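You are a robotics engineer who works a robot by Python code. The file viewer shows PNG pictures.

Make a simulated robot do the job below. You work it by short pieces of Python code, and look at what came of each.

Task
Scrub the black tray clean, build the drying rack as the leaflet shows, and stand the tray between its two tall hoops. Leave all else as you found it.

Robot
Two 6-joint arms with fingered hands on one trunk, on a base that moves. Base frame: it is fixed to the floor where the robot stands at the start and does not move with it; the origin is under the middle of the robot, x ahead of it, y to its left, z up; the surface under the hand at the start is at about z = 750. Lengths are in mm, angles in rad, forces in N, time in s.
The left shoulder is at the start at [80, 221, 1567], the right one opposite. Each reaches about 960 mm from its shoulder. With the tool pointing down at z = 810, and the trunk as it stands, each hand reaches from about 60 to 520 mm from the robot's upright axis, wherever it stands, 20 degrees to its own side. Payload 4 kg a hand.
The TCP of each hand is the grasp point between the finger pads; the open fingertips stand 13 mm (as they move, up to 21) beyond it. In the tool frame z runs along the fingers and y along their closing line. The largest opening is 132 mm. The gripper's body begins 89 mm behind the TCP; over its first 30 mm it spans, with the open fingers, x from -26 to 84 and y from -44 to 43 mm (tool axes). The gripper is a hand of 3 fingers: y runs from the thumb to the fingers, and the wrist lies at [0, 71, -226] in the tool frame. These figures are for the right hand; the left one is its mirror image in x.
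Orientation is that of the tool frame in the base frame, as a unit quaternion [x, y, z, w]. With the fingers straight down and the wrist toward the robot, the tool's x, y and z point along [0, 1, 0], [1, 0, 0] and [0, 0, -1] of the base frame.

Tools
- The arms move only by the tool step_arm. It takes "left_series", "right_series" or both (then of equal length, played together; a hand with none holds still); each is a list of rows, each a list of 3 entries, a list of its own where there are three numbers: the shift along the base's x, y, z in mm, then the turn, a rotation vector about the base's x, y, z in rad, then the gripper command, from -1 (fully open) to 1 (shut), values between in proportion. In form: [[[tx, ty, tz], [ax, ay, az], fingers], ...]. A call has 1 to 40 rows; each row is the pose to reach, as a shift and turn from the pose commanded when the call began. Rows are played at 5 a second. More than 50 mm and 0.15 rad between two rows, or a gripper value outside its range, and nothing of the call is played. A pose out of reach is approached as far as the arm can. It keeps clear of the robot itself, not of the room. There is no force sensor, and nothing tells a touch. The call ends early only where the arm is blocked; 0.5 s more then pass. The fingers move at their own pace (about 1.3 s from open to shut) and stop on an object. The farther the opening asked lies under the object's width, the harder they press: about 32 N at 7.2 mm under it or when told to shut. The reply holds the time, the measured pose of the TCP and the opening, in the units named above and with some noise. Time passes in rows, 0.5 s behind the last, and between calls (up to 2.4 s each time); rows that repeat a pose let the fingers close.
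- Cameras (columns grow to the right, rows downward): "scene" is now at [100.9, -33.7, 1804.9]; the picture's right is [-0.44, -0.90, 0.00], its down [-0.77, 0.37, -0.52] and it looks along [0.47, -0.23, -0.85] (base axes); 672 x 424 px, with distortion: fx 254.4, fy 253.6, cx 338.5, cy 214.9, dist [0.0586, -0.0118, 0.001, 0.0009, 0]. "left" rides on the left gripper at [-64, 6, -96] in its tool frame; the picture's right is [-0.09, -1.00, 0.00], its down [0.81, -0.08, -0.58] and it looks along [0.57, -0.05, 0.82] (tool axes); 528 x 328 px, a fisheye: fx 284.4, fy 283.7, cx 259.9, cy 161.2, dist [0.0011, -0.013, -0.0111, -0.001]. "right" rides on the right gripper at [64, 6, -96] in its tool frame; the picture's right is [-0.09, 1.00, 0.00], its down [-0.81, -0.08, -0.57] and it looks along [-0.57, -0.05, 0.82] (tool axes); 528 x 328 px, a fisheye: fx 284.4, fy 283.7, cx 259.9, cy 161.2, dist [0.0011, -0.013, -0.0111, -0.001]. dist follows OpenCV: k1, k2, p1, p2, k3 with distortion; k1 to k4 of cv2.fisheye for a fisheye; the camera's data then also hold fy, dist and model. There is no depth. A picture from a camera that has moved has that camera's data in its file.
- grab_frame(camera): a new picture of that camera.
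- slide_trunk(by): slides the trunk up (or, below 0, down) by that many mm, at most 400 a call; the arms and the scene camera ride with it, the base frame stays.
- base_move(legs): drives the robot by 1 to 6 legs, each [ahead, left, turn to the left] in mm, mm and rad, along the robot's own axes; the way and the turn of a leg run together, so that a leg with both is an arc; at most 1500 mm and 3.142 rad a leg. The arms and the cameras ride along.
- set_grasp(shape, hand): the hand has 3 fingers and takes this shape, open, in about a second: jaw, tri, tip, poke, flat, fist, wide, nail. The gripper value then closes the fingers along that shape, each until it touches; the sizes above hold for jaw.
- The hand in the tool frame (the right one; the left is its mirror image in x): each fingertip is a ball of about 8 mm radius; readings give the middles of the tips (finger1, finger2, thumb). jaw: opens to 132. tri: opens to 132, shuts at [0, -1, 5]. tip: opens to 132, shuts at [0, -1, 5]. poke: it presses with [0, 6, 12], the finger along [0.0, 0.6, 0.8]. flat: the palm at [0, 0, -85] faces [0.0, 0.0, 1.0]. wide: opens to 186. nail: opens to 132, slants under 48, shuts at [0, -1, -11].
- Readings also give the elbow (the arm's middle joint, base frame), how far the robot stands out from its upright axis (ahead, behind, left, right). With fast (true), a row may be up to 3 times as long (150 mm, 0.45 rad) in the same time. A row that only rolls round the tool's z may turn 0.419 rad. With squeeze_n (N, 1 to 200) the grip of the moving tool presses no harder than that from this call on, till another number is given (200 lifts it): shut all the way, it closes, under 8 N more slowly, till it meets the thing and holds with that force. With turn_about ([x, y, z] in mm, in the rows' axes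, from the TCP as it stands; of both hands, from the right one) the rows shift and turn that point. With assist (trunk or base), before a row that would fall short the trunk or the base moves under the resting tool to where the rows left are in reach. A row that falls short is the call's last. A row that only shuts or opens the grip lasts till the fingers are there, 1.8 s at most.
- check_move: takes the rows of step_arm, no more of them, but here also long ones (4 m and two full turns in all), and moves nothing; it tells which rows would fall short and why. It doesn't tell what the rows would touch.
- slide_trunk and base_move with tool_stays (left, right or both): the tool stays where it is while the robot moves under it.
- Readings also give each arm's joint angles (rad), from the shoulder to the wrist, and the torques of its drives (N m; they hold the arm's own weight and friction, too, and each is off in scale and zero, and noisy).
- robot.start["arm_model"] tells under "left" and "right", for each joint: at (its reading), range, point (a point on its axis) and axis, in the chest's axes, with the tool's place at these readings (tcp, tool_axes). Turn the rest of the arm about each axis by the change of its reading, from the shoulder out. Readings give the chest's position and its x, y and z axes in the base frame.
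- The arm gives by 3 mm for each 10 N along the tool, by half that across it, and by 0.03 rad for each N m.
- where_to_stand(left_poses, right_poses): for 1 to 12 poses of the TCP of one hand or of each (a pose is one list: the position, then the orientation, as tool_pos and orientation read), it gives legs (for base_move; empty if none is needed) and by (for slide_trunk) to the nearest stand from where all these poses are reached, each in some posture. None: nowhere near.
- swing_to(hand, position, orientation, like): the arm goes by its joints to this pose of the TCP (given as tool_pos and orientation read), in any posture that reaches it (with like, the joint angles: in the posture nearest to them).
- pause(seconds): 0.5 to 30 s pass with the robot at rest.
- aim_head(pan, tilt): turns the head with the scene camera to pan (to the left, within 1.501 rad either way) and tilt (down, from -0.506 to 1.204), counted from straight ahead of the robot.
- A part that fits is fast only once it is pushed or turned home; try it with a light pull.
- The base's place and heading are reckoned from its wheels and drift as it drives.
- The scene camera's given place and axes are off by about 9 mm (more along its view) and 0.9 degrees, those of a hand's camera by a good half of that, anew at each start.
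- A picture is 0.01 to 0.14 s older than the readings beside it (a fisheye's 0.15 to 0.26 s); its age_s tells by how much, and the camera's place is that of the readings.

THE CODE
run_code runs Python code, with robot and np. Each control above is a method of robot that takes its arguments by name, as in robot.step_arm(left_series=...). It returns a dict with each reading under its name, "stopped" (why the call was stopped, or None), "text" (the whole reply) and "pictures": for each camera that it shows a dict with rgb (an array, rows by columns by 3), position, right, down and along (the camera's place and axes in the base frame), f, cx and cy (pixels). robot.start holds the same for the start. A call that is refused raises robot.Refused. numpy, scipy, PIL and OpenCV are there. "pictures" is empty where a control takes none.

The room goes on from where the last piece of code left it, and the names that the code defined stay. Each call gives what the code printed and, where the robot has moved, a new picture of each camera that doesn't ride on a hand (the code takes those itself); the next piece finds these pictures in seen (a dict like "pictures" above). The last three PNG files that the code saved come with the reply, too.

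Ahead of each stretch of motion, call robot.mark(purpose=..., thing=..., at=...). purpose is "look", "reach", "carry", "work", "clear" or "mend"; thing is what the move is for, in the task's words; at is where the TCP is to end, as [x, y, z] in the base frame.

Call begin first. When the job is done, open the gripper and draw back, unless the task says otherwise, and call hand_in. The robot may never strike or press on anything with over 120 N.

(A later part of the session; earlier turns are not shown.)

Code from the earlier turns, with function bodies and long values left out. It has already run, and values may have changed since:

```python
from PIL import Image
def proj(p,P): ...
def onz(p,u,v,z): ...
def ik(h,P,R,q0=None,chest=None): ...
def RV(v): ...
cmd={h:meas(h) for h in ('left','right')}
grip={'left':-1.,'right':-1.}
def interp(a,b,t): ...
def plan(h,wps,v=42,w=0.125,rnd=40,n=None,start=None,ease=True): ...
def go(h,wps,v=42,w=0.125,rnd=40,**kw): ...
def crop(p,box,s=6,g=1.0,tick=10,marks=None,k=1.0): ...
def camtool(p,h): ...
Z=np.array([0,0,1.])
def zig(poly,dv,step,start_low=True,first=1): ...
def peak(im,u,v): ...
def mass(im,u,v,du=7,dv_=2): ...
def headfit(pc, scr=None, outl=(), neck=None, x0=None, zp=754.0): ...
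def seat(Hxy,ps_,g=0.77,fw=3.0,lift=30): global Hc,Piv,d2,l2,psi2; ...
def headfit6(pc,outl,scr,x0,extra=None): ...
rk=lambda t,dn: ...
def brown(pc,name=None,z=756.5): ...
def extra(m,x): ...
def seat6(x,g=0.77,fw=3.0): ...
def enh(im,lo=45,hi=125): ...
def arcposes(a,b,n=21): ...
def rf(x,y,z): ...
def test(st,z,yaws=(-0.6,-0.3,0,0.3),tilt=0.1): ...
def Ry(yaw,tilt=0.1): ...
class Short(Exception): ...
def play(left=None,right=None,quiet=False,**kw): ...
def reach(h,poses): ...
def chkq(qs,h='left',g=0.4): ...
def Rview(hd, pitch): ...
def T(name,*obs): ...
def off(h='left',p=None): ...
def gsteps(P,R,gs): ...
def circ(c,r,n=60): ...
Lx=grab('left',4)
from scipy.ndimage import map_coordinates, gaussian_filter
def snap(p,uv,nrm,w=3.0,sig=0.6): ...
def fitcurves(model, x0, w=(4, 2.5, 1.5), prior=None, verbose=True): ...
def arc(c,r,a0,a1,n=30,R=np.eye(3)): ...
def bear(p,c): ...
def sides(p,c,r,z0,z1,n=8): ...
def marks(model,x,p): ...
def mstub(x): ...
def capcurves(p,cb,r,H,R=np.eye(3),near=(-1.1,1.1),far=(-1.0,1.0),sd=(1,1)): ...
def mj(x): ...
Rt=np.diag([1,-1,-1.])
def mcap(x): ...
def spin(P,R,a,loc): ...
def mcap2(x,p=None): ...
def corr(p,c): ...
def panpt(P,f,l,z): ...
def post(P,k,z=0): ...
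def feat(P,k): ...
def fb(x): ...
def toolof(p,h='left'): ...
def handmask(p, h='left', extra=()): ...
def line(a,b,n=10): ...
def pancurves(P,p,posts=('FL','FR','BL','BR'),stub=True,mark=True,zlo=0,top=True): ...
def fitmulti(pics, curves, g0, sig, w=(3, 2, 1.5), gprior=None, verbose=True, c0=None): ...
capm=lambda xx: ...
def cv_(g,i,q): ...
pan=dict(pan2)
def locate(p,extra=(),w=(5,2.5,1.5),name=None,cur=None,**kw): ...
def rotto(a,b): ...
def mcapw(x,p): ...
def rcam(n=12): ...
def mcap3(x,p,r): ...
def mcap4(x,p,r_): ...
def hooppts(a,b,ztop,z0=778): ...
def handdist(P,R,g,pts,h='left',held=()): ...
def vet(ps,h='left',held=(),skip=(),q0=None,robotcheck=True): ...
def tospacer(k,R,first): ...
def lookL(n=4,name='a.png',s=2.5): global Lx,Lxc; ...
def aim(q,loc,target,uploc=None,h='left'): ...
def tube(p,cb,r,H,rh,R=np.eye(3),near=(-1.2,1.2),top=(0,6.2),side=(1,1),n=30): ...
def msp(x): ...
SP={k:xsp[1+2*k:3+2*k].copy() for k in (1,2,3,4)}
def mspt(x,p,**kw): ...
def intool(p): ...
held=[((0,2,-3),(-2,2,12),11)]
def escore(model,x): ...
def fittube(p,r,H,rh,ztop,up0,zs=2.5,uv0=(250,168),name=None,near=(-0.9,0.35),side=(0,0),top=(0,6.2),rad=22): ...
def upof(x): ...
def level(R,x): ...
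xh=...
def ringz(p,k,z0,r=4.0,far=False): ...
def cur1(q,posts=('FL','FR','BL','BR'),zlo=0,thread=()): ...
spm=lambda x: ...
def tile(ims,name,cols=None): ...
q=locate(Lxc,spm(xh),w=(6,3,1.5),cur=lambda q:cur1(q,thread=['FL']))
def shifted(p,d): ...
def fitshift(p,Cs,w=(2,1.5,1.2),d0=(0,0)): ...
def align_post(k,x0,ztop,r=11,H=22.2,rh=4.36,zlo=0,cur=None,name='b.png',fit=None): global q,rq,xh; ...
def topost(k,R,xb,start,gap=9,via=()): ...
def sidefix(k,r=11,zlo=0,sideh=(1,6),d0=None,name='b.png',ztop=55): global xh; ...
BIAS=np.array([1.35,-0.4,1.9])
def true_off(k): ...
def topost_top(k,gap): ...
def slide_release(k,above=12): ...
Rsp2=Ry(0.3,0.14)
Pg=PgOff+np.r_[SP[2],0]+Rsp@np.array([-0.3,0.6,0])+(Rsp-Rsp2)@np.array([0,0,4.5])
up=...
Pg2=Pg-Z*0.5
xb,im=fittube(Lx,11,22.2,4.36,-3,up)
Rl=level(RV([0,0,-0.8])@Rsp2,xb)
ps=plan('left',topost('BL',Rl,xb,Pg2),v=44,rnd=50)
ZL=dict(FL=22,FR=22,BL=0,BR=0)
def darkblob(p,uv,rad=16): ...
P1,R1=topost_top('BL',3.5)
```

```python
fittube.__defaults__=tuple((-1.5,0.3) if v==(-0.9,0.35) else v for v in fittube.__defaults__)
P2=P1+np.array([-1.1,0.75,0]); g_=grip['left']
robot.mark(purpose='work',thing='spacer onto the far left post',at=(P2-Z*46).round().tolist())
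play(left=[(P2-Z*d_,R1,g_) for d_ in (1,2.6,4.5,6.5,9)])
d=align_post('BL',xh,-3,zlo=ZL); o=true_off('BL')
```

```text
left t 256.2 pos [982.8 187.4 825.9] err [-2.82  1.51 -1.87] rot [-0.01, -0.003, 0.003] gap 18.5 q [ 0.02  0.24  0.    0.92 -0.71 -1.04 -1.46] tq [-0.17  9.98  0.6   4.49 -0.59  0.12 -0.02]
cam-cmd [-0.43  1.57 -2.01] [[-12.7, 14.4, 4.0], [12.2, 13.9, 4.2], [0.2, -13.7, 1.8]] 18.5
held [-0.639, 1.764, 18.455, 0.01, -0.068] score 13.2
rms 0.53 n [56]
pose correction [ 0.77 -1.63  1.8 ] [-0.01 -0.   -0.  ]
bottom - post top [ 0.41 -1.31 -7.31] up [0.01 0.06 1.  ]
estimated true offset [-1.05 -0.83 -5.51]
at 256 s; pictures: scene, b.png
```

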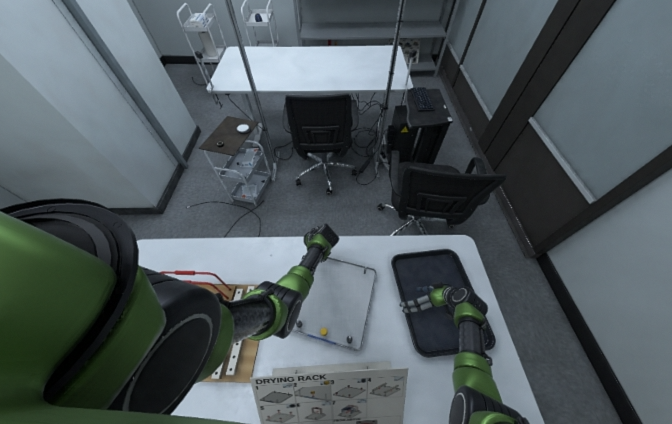

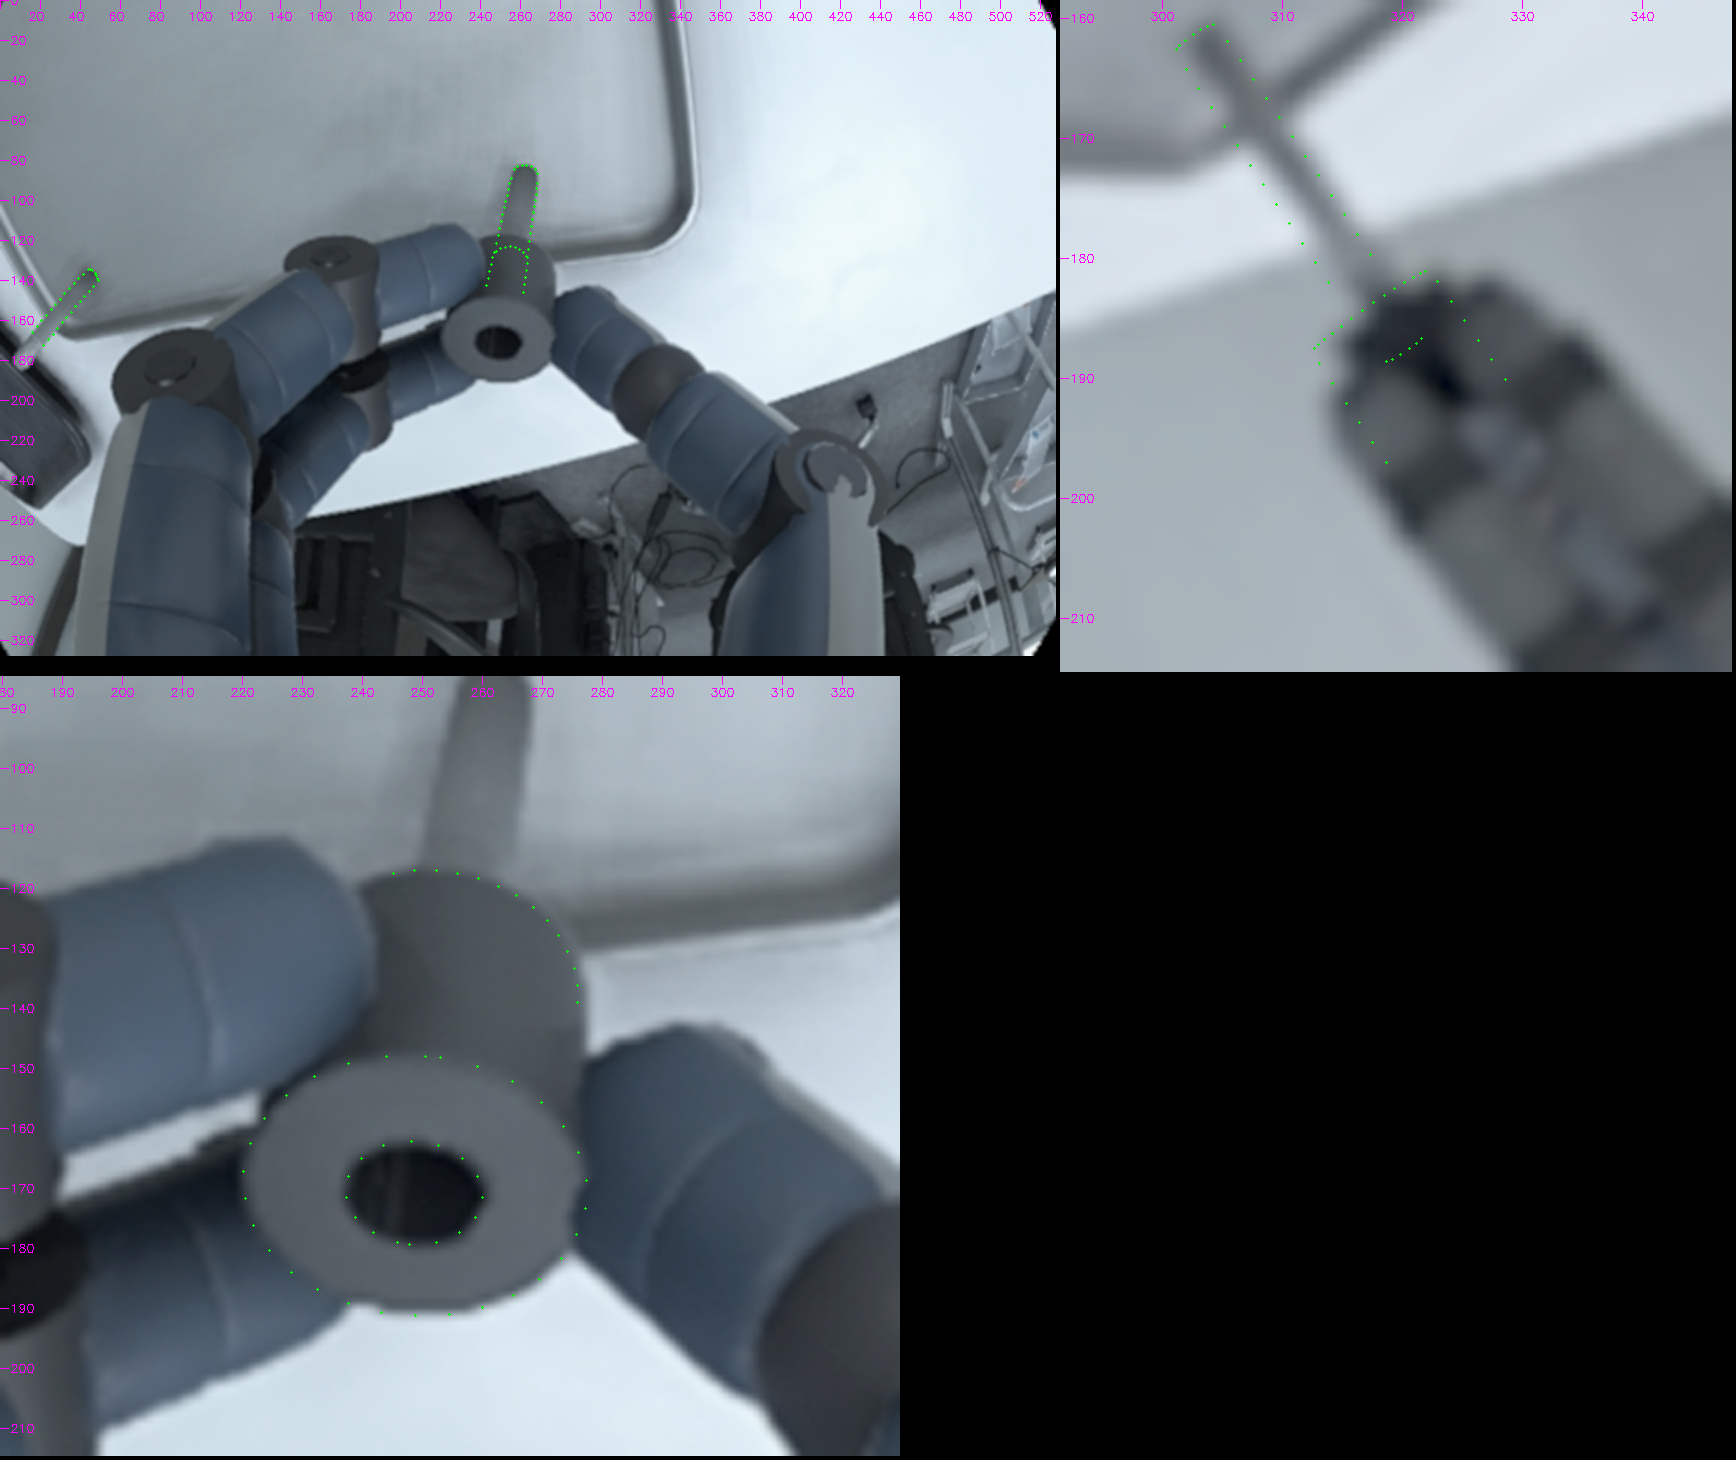

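```python
for yaw,tl in ((-1.0,0.1),(-1.2,0.1),(-1.4,0.1),(-1.6,0.1),(-1.2,0.15)):
    for z in (790,840):
        P=np.r_[post(pan,'BR')[:2],z]; q_,e=ik('left',P,Ry(yaw,tl),[-0.4,0.3,0,0.8,-0.8,-0.7,-1.3]); print(yaw,tl,z,q_,round(e,1),end=' | ')
    print()
ps=slide_release('BL',12)
Rsp1=Ry(0.3,0.15); Pg=Pg2+np.r_[SP[1]-SP[2],0]
wp=tospacer(1,Rsp1,[(ps[-1][0]+Z*55,None,0.45)]); wp[-2]=(np.r_[SP[1]+[-2,0],925],Rsp1); wp[-3]=(np.array([690,505,928.]),Ry(0.45,0.1)); wp[-1]=(Pg+Z*26,Rsp1,0.53)
ps2=plan('left',wp,v=45,rnd=45,start=ps[-1])+[(Pg+Z*d_,Rsp1,0.53) for d_ in (13,4,0)]
ok=vet(ps+ps2,skip=['postBL'])
```

```text
-1.0 0.1 790 [-0.41  0.57  0.    0.21 -1.04 -0.74 -1.07] 1.6 | -1.0 0.1 840 [-0.41  0.31  0.    0.85 -0.78 -0.98 -1.47] 0.0 | 
-1.2 0.1 790 [-0.39  0.45  0.    0.45 -0.98 -0.66 -1.35] 0.0 | -1.2 0.1 840 [-0.39  0.27  0.    0.91 -0.74 -0.86 -1.67] 0.0 | 
-1.4 0.1 790 [-0.36  0.39  0.    0.55 -0.91 -0.54 -1.6 ] 0.0 | -1.4 0.1 840 [-0.36  0.24  0.    0.96 -0.66 -0.73 -1.91] 0.0 | 
-1.6 0.1 790 [-0.33  0.36  0.    0.6  -0.77 -0.41 -1.91] 0.0 | -1.6 0.1 840 [-0.33  0.22  0.    0.98 -0.51 -0.61 -2.21] 0.0 | 
-1.2 0.15 790 [-0.38  0.39  0.    0.54 -0.95 -0.64 -1.37] 0.0 | -1.2 0.15 840 [-0.38  0.24  0.    0.95 -0.73 -0.82 -1.66] 0.0 | 
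estimated true offset [-1.05 -0.83 -5.51]
left rows 29 worst err 0.0 max jump 0.27 end [ 1.6  -0.17  0.    1.22 -0.57 -0.44 -2.1 ] min [ 0.01 -0.35  0.    0.55 -0.82 -1.54 -2.37] max [ 1.6   0.39  0.    1.85 -0.35 -0.44 -1.26]
  leaf 46 arms 239 {'hoop0': (17, 23), 'hoop1': (31, 19)} every row is in reach
at 256 s; pictures: scene
```

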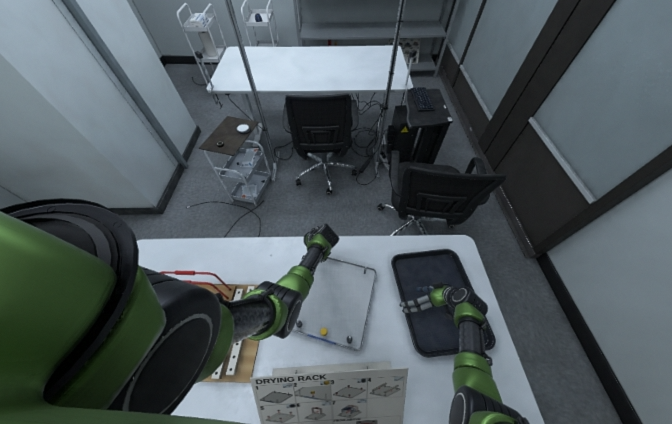

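```python
Rsp1=Ry(0.42,0.13); Pg=Pg2+np.r_[SP[1]-SP[2],0]+np.array([0.2,0,0.6])
wp=tospacer(1,Rsp1,[(ps[-1][0]+Z*55,None,0.5)]); wp[-2]=(np.r_[SP[1]+[-2,0],925],Rsp1); wp[-3]=(np.array([690,505,928.]),Ry(0.45,0.1)); wp[-4]=(wp[-4][0],wp[-4][1],0.58); wp[-1]=(Pg+Z*26,Rsp1,0.6)
ps2=plan('left',wp,v=45,rnd=45,start=ps[-1])+[(Pg+Z*d_,Rsp1,0.6) for d_ in (13,4,0)]
if vet(ps+ps2,skip=['postBL']):
    robot.mark(purpose='work',thing='spacer onto the far left post',at=ps[-3][0].round().tolist())
    play(left=ps,quiet=True)
    robot.mark(purpose='reach',thing='spacer 4 of 4',at=Pg.round().tolist())
    play(left=ps2); lookL(name='b.png'); Pc,Tc=camtool(Lx,'left'); up=Tc.T@Z; sp1L=Lxc
    xa,im=fittube(Lx,11,22.2,4.36,-2.5,up,near=(-1.2,0.9),side=(0,1)); print('axis at ball level',xa[:3]+upof(xa)*(xa[2]-4.5))
    tile([im,crop(rcam(),(235,135,335,205),9,.7,10)],'a.png')
```

```text
left rows 29 worst err 0.0 max jump 0.27 end [ 1.55 -0.16  0.    1.22 -0.72 -0.54 -1.86] min [ 0.01 -0.35  0.    0.55 -0.82 -1.54 -2.17] max [ 1.55  0.39  0.    1.84 -0.48 -0.54 -1.26]
  leaf 46 arms 242 {'hoop0': (13, 23), 'hoop1': (32, 19)} every row is in reach
left t 263.7 pos [594.  575.8 777.1] err [-0.15  2.32 -1.01] rot [-0.002, -0.004, -0.0] gap 27.5 q [ 1.55 -0.15  0.    1.21 -0.71 -0.54 -1.87] tq [ 0.1   4.16  0.53  4.29 -0.39  0.31 -0.01]
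cam-cmd [ 2.38  2.64 -0.76] [[-12.7, 21.0, 4.8], [11.7, 20.5, 5.3], [-1.0, -22.0, 3.6]] 27.5
held [-2.368, 0.667, 18.424, 0.016, -0.149] score 13.5
axis at ball level [-0.3   0.89  4.66]
at 264 s; pictures: scene, b.png, a.png
```

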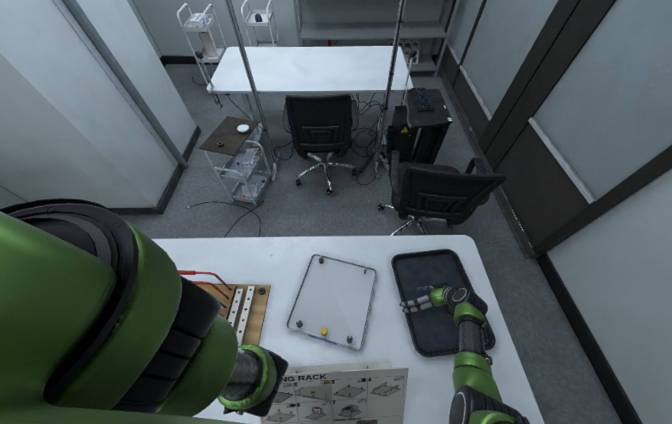

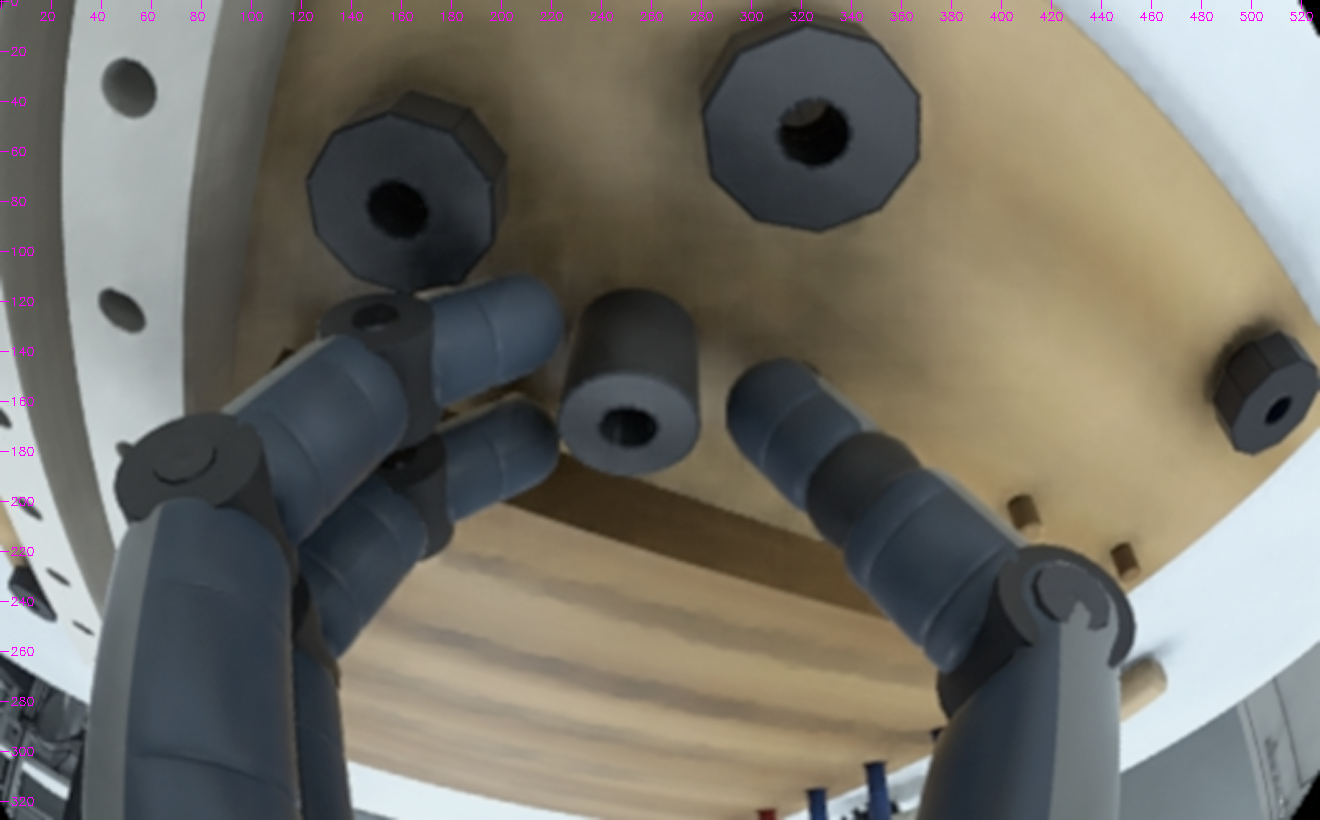

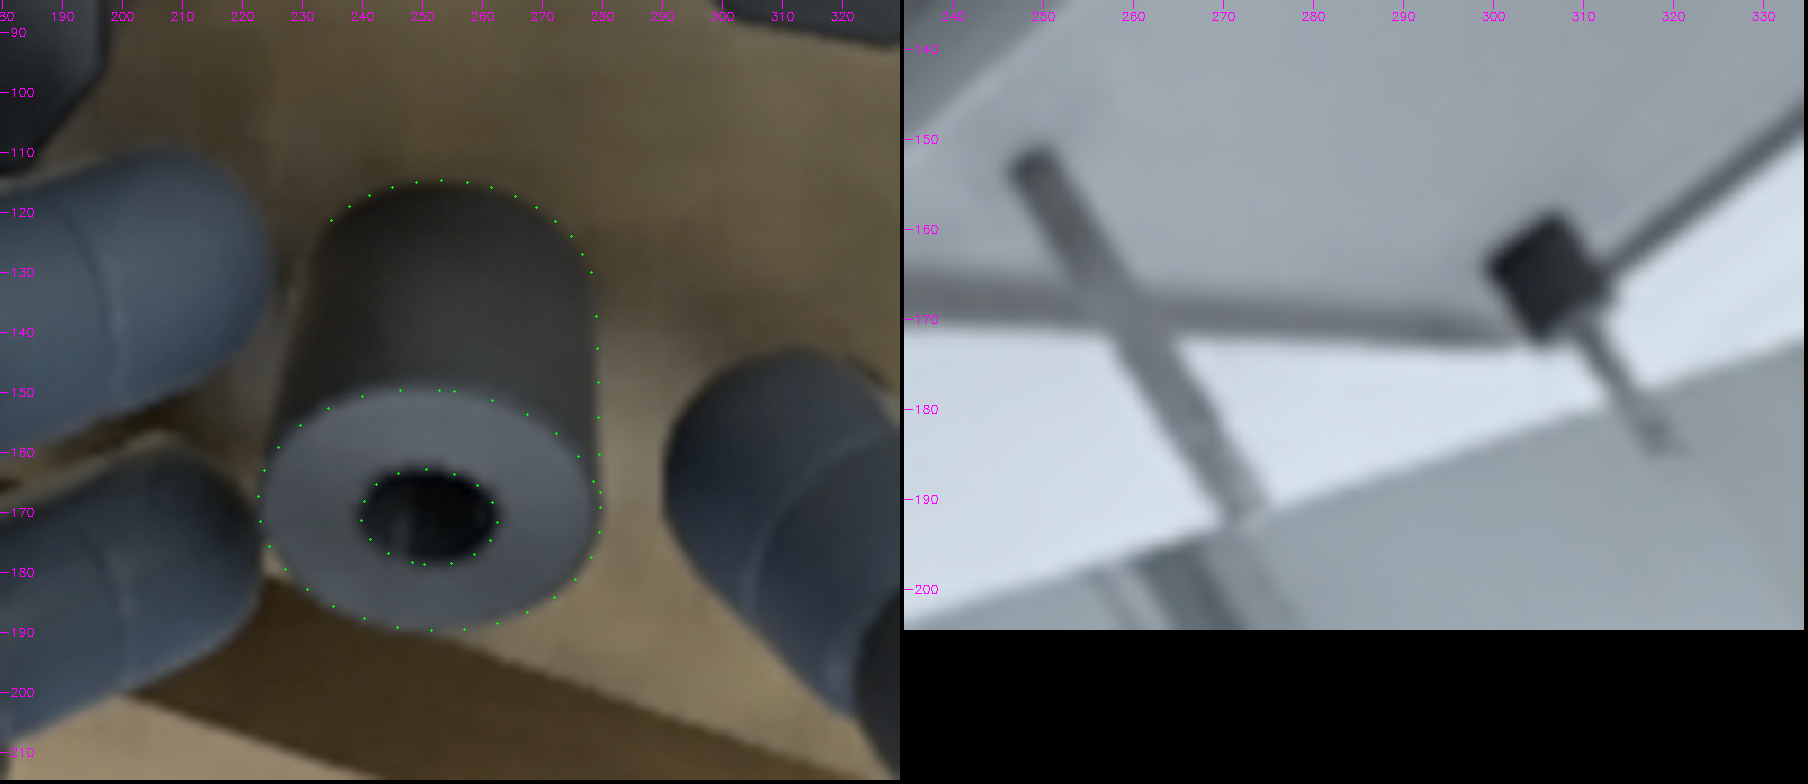

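```python
def fittube(p,r,H,rh,ztop,up0,zs=2.5,uv0=(250,169),name=None,near=(-1.5,0.25),side=(0,0),top=None,rad=16):
    t_=intool(p); uv=darkblob(p,uv0,rad); c=onz(t_,*uv,ztop); best=None
    def mod(x):
        R=RV([x[3],x[4],0])@Rt; o=tube(t_,x[:3],r,H,rh,R,near=near,side=side,top=(-1.1,4.2))
        return o+[o[0]]
    for a,b in ((0,0),(0.07,0),(-0.07,0),(0,0.07),(0,-0.07)):
        ax,ay=up0[1]+a,-up0[0]+b; u=RV([ax,ay,0])@np.array([0,0,-1.])
        x=fitcurves(mod,np.r_[c-u*H,ax,ay],w=(3,2,1.5),prior=lambda x:[((x[:3]+RV([x[3],x[4],0])@np.array([0,0,-H]))[2]-ztop)/zs*1.0,(x[3]-up0[1])*3,(x[4]+up0[0])*3],verbose=False)
        s=escore(mod,x)
        if best is None or s>best[0]: best=(s,x)
    x=best[1]; print('held',np.round(x,3).tolist(),'score',round(best[0],1))
    im=crop(p,(180,85,330,215),6,.8,10,marks=marks(mod,x,t_))
    if name: Image.fromarray(im).save(name)
    return x,im
Pg2=Pg+Rsp1@np.array([-0.3,-0.6,0])
play(left=gsteps(Pg2,Rsp1,[0.67,0.85]),quiet=True); lookL(name=None)
xb,im=fittube(Lx,11,22.2,4.36,-3,up); xb2=xb.copy(); xb2[4]=xb[4]*0.65; xb2[0]+=1
Rl=level(RV([0,0,-1.72])@Rsp1,xb2); wp=topost('BR',Rl,xb2,Pg2); wp[0]=(np.r_[Pg2[:2]+[0,0],930],None); wp[1]=(np.array([690,505,930.]),Ry(0.3,0.1)); wp[2]=(np.array([790,370,915.]),Ry(-0.1,0.1))
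ps=plan('left',wp,v=44,w=0.135,rnd=45); ps[-1:]=[interp(ps[-2],ps[-1],0.7),ps[-1]]
ZL=dict(FL=22,FR=22,BL=22,BR=0)
if vet(ps+[(ps[-1][0]-Z*55,Rl,0.5)],held=held,skip=['postBR']):
    robot.mark(purpose='carry',thing='spacer onto the far right post',at=(ps[-1][0]-Z*55).round().tolist())
    play(left=ps); d=align_post('BR',xb2,-3,zlo=ZL); o=true_off('BR')
```

```text
cam-cmd [ 2.67  2.38 -1.21] [[-12.0, 14.4, 3.9], [11.3, 13.7, 4.6], [-0.3, -14.2, 3.3]] 15.2
held [-0.919, 0.95, 16.089, 0.045, -0.127] score 12.1
left rows 23 worst err 0.8 max jump 0.68 end [-0.36  0.57  0.    0.21 -1.05 -0.53 -1.35] min [-0.36 -0.38  0.    0.21 -1.05 -1.23 -2.15] max [ 1.54  0.57  0.    1.86 -0.48 -0.53 -1.35]
  leaf 54 arms 141 {'hoop0': (16, 1), 'hoop1': (31, 5)} every row is in reach
left t 270.3 pos [946.4 -12.3 838.5] err [-0.69  1.15 -2.58] rot [-0.006, -0.0, -0.002] gap 14.1 q [-0.36  0.27  0.    0.92 -0.65 -0.81 -1.84] tq [-0.02 10.47  0.63  4.68 -0.5   0.27 -0.01]
cam-cmd [ 1.38  1.63 -3.78] [[-11.8, 12.9, 3.7], [11.3, 13.7, 4.6], [-0.3, -14.2, 3.3]] 14.1
held [-0.604, 0.915, 15.754, 0.039, -0.082] score 12.1
rms 0.82 n [40]
pose correction [-2.06 -1.56  0.13] [-0.    0.01 -0.  ]
bottom - post top [-2.47 -2.04  4.83] up [0.01 0.01 1.  ]
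estimated true offset [-3.17 -0.68  6.63]
at 270 s; pictures: scene, b.png
```

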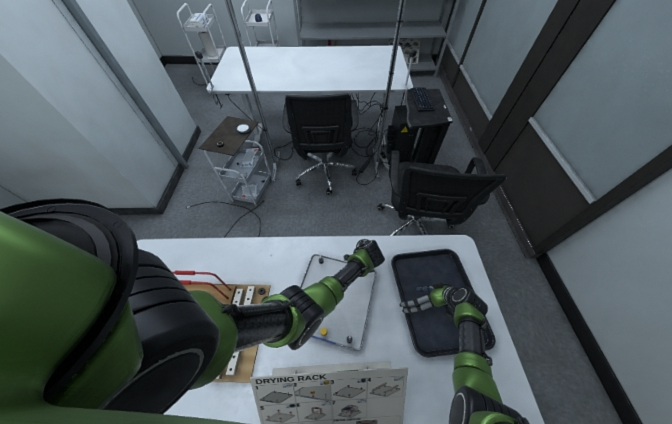

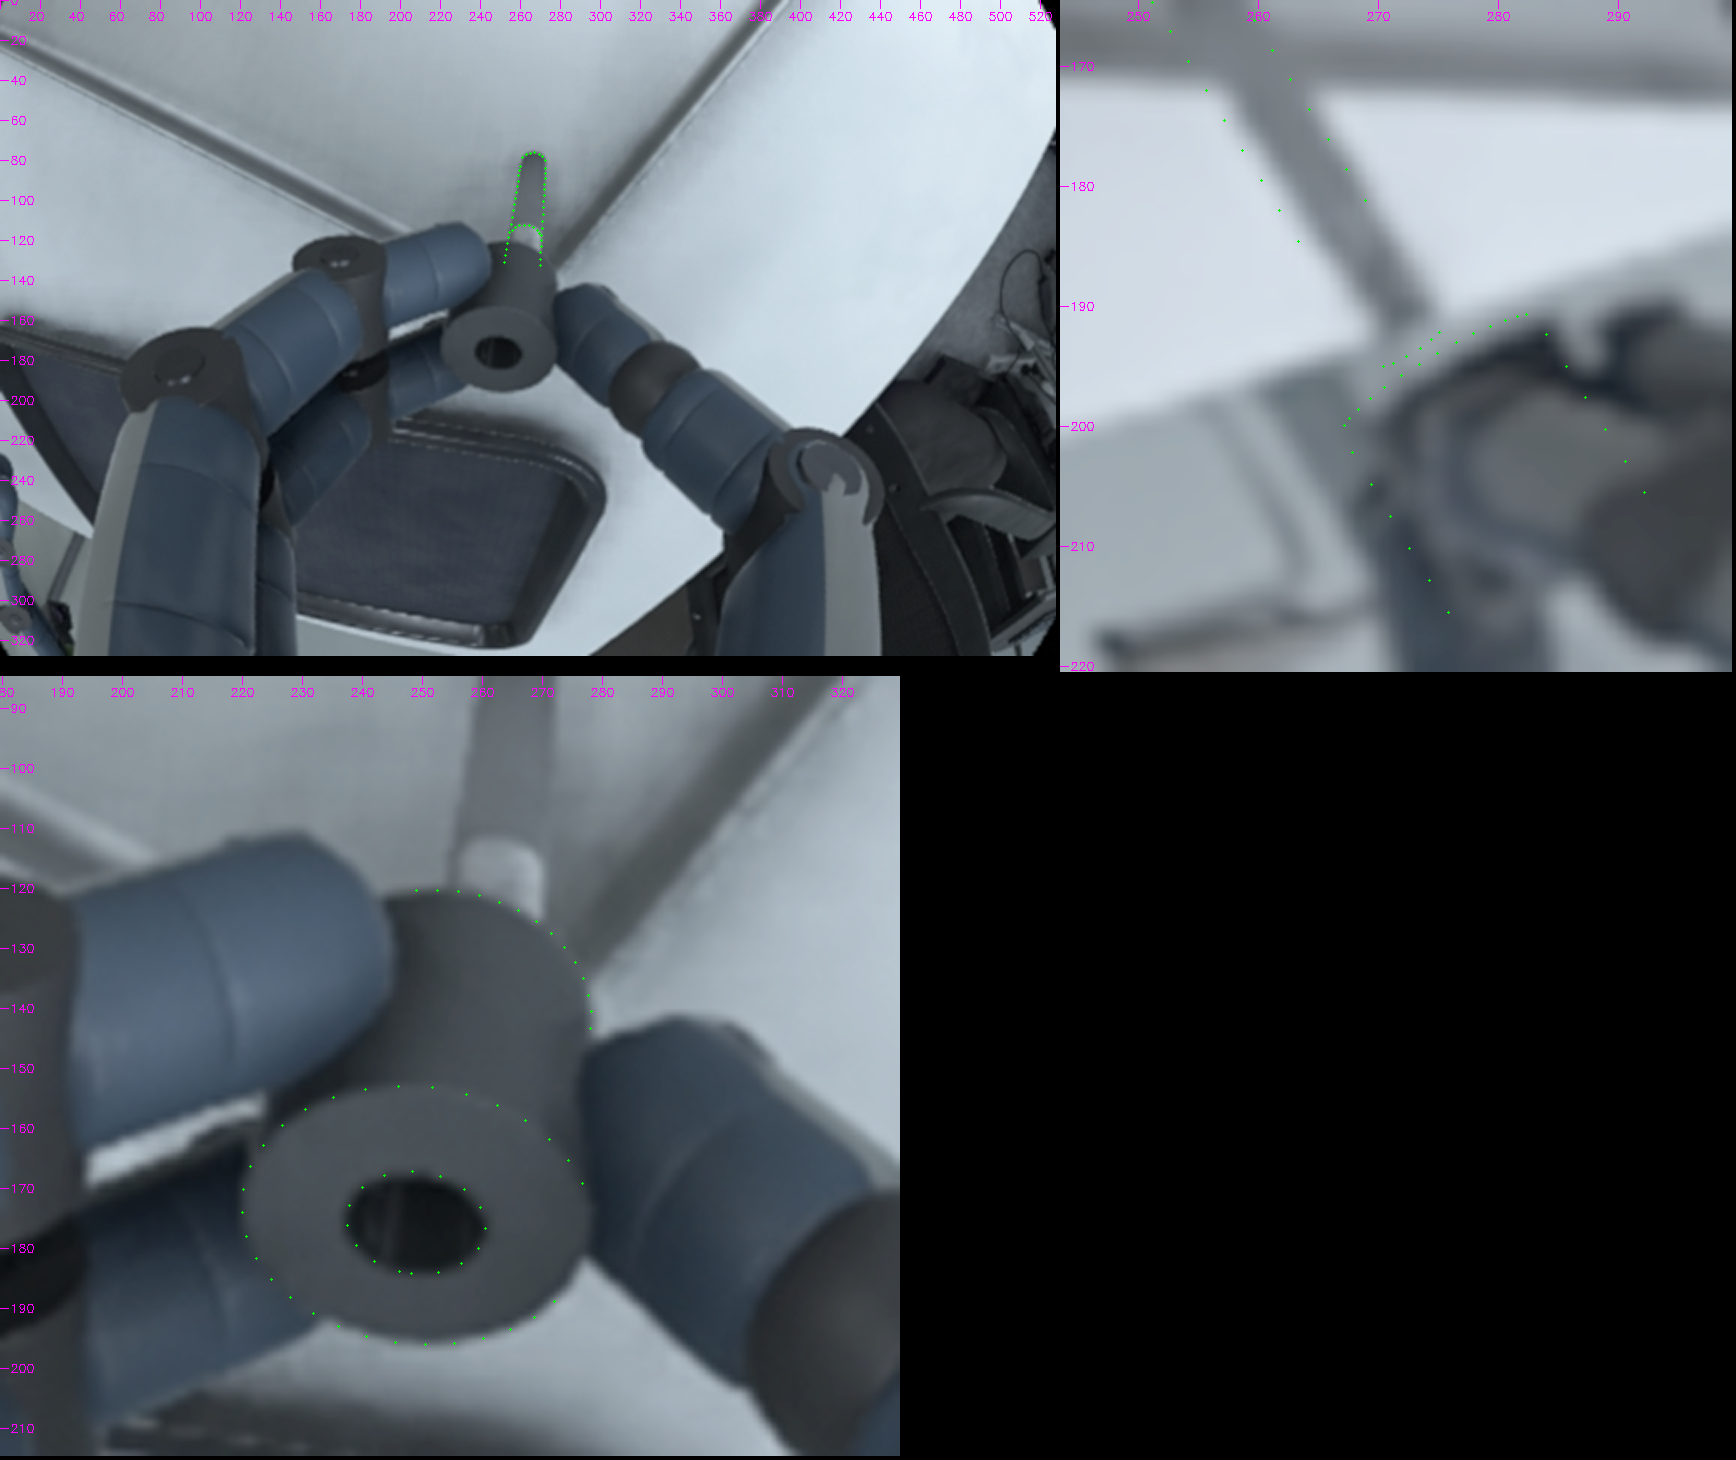

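```python
BIAS0=BIAS.copy(); BIAS=np.array([1.0,-0.1,1.5])
P1,R1=topost_top('BR',3.2); print(P1-cmd['left'][0])
robot.mark(purpose='carry',thing='spacer onto the far right post',at=P1.round().tolist())
go('left',[(P1+Z*1.5,R1),(P1,R1)],v=3.5,rnd=1.5,w=0.05)
d=align_post('BR',xh,-4.5,zlo=ZL); o=true_off('BR')
Image.fromarray(crop(q,(235,70,295,135),14,1.3,10,marks=[u for C in cur1(q,thread=['BR'],zlo=ZL) for u in proj(q,C)])).save('a.png')
```

```text
[ 2.63  0.88 -3.02]
left t 271.1 pos [948.6 -11.2 836.8] err [-1.13  1.38 -1.25] rot [-0.008, 0.004, -0.001] gap 14.1 q [-0.36  0.28  0.    0.91 -0.66 -0.79 -1.83] tq [ 0.21 10.5   0.58  4.69 -0.49  0.28 -0.02]
cam-cmd [ 0.39  1.3  -1.23] [[-11.8, 12.9, 3.7], [11.3, 13.7, 4.6], [-0.3, -14.2, 3.3]] 14.1
held [-0.587, 0.936, 15.778, 0.038, -0.082] score 12.3
rms 0.73 n [39]
pose correction [-1.39 -1.6   0.18] [-0.    0.01 -0.  ]
bottom - post top [ 0.11 -1.63  4.46] up [0.   0.01 1.  ]
estimated true offset [-0.23 -0.55  5.87]
at 271 s; pictures: scene, b.png, a.png
```

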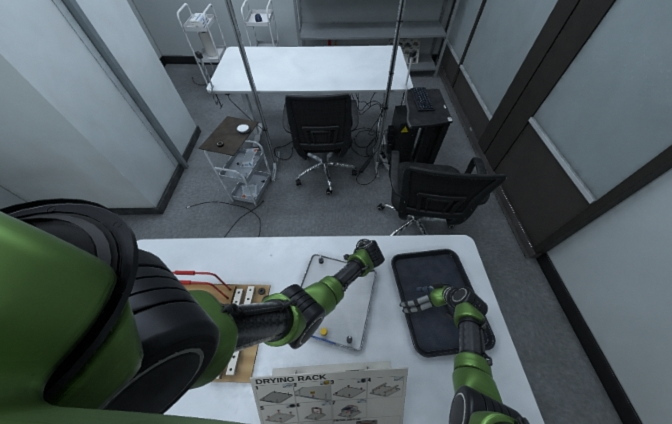

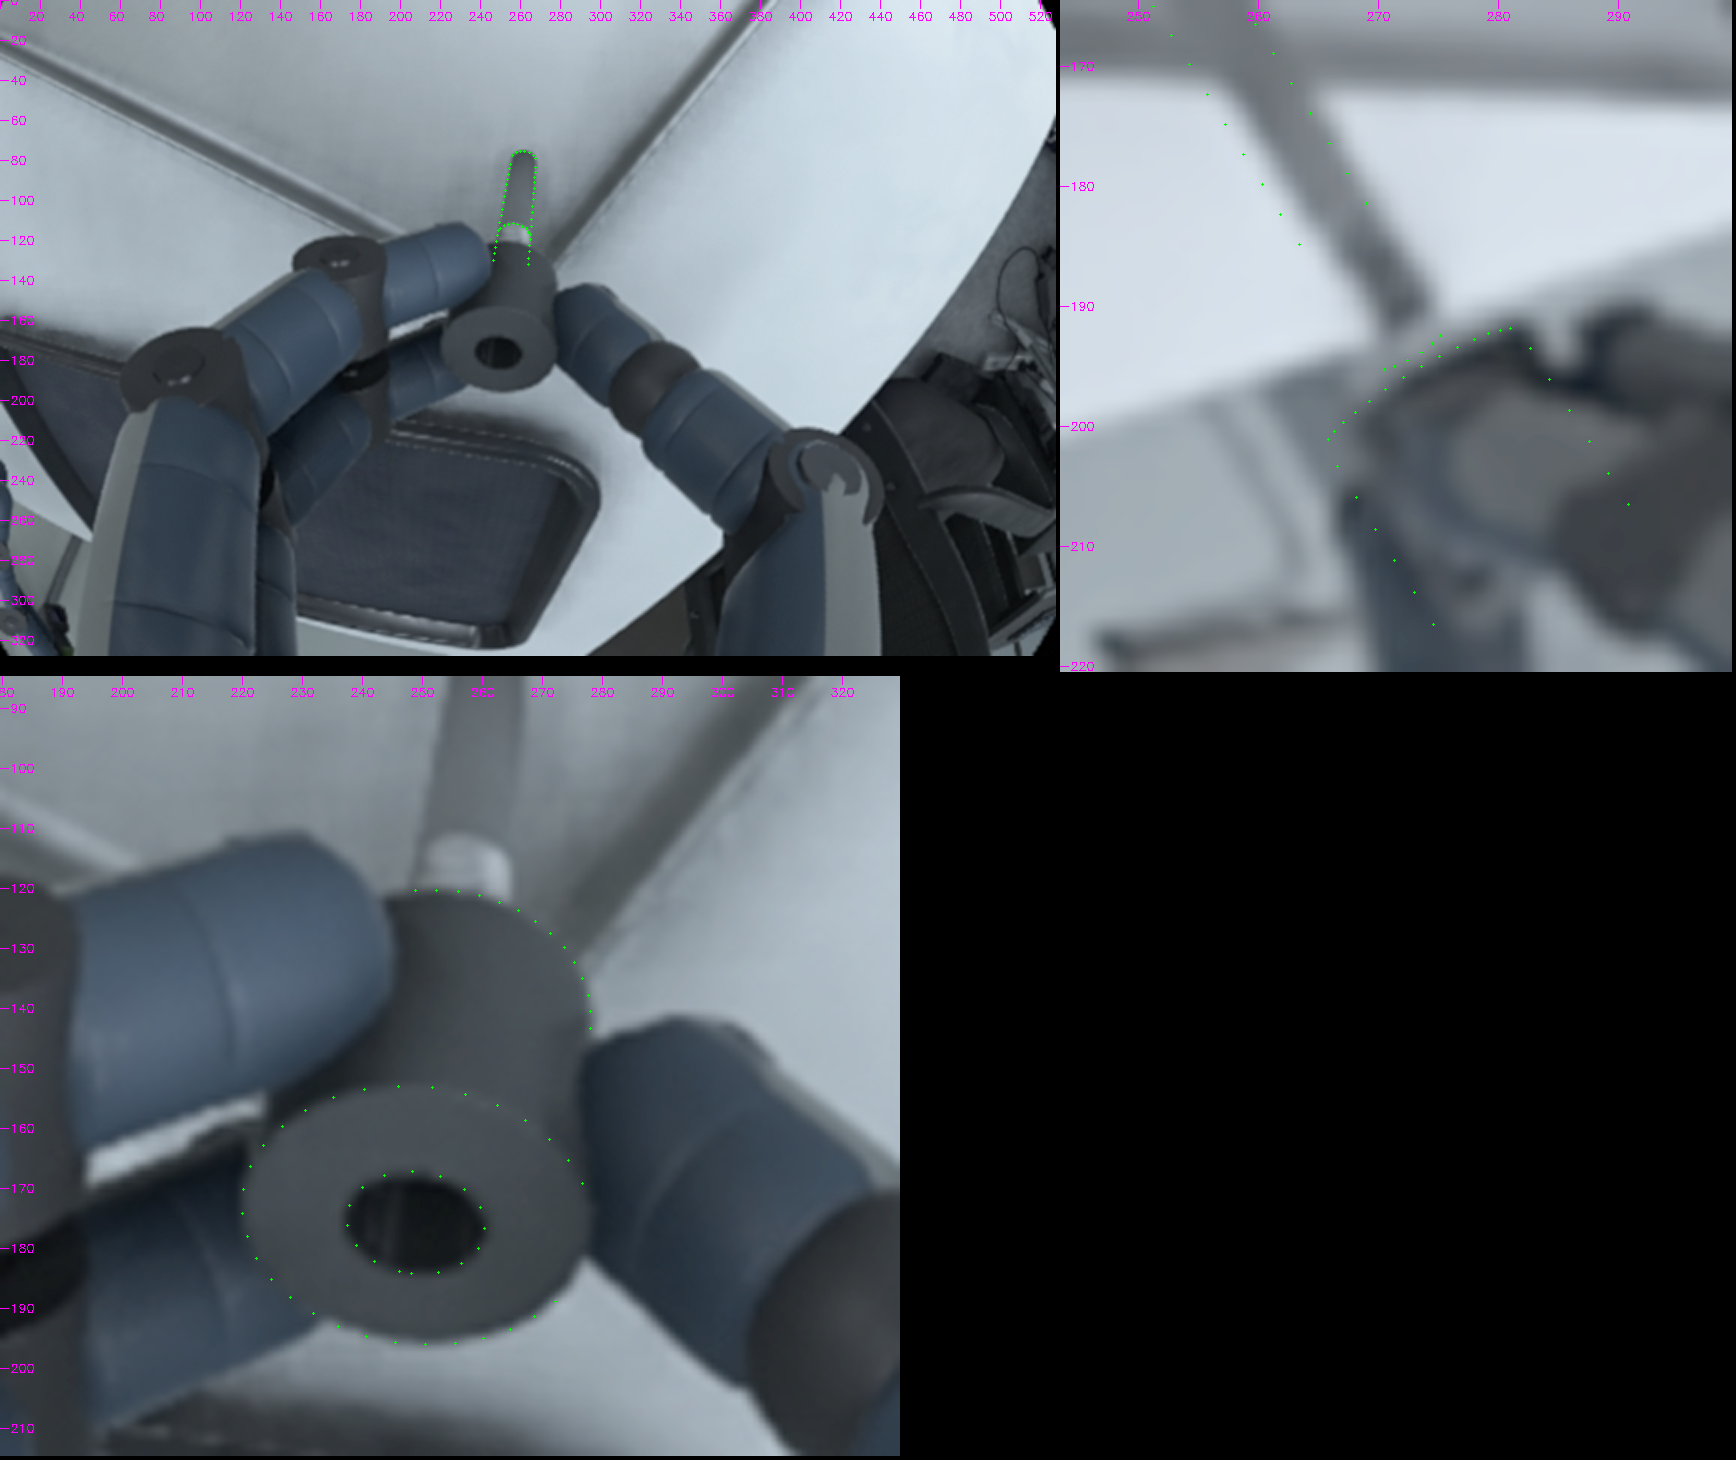

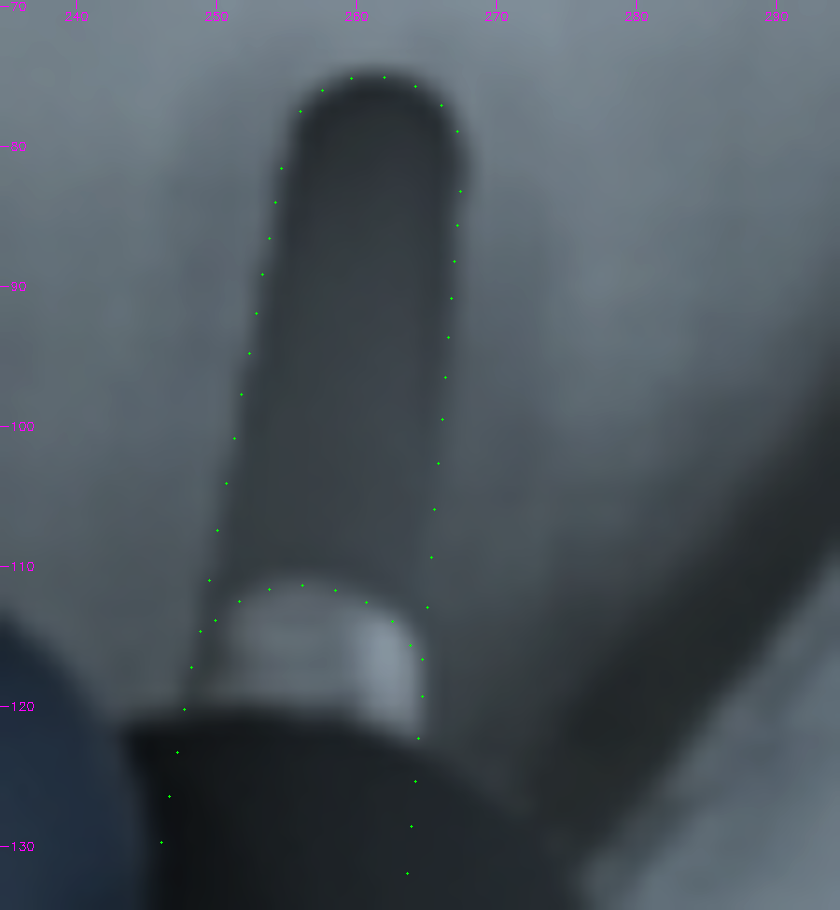

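```python
P2=P1+np.array([0.2,0.6,0]); g_=grip['left']
robot.mark(purpose='work',thing='spacer onto the far right post',at=(P2-Z*46).round().tolist())
play(left=[(P2-Z*d_,R1,g_) for d_ in (2,4.5,6.5,8.5,11.5)])
d=align_post('BR',xh,-4.5,zlo=ZL); o=true_off('BR')
```

```text
left t 272.6 pos [948.  -10.4 824.6] err [-1.93  1.58 -1.95] rot [-0.008, 0.004, 0.002] gap 14.1 q [-0.36  0.3   0.    0.83 -0.7  -0.75 -1.78] tq [-0.05 11.24  0.54  4.72 -0.61  0.34 -0.01]
cam-cmd [ 1.01  0.73 -1.13] [[-11.8, 12.9, 3.7], [11.3, 13.7, 4.6], [-0.3, -14.2, 3.3]] 14.1
held [-0.52, 1.257, 15.747, 0.027, -0.078] score 12.7
rms 0.52 n [25]
pose correction [-2.05 -1.24 -0.3 ] [-0.  0. -0.]
bottom - post top [ 0.44 -1.15 -7.44] up [0.01 0.01 1.  ]
estimated true offset [ 0.09 -0.08 -6.03]
at 273 s; pictures: scene, b.png
```

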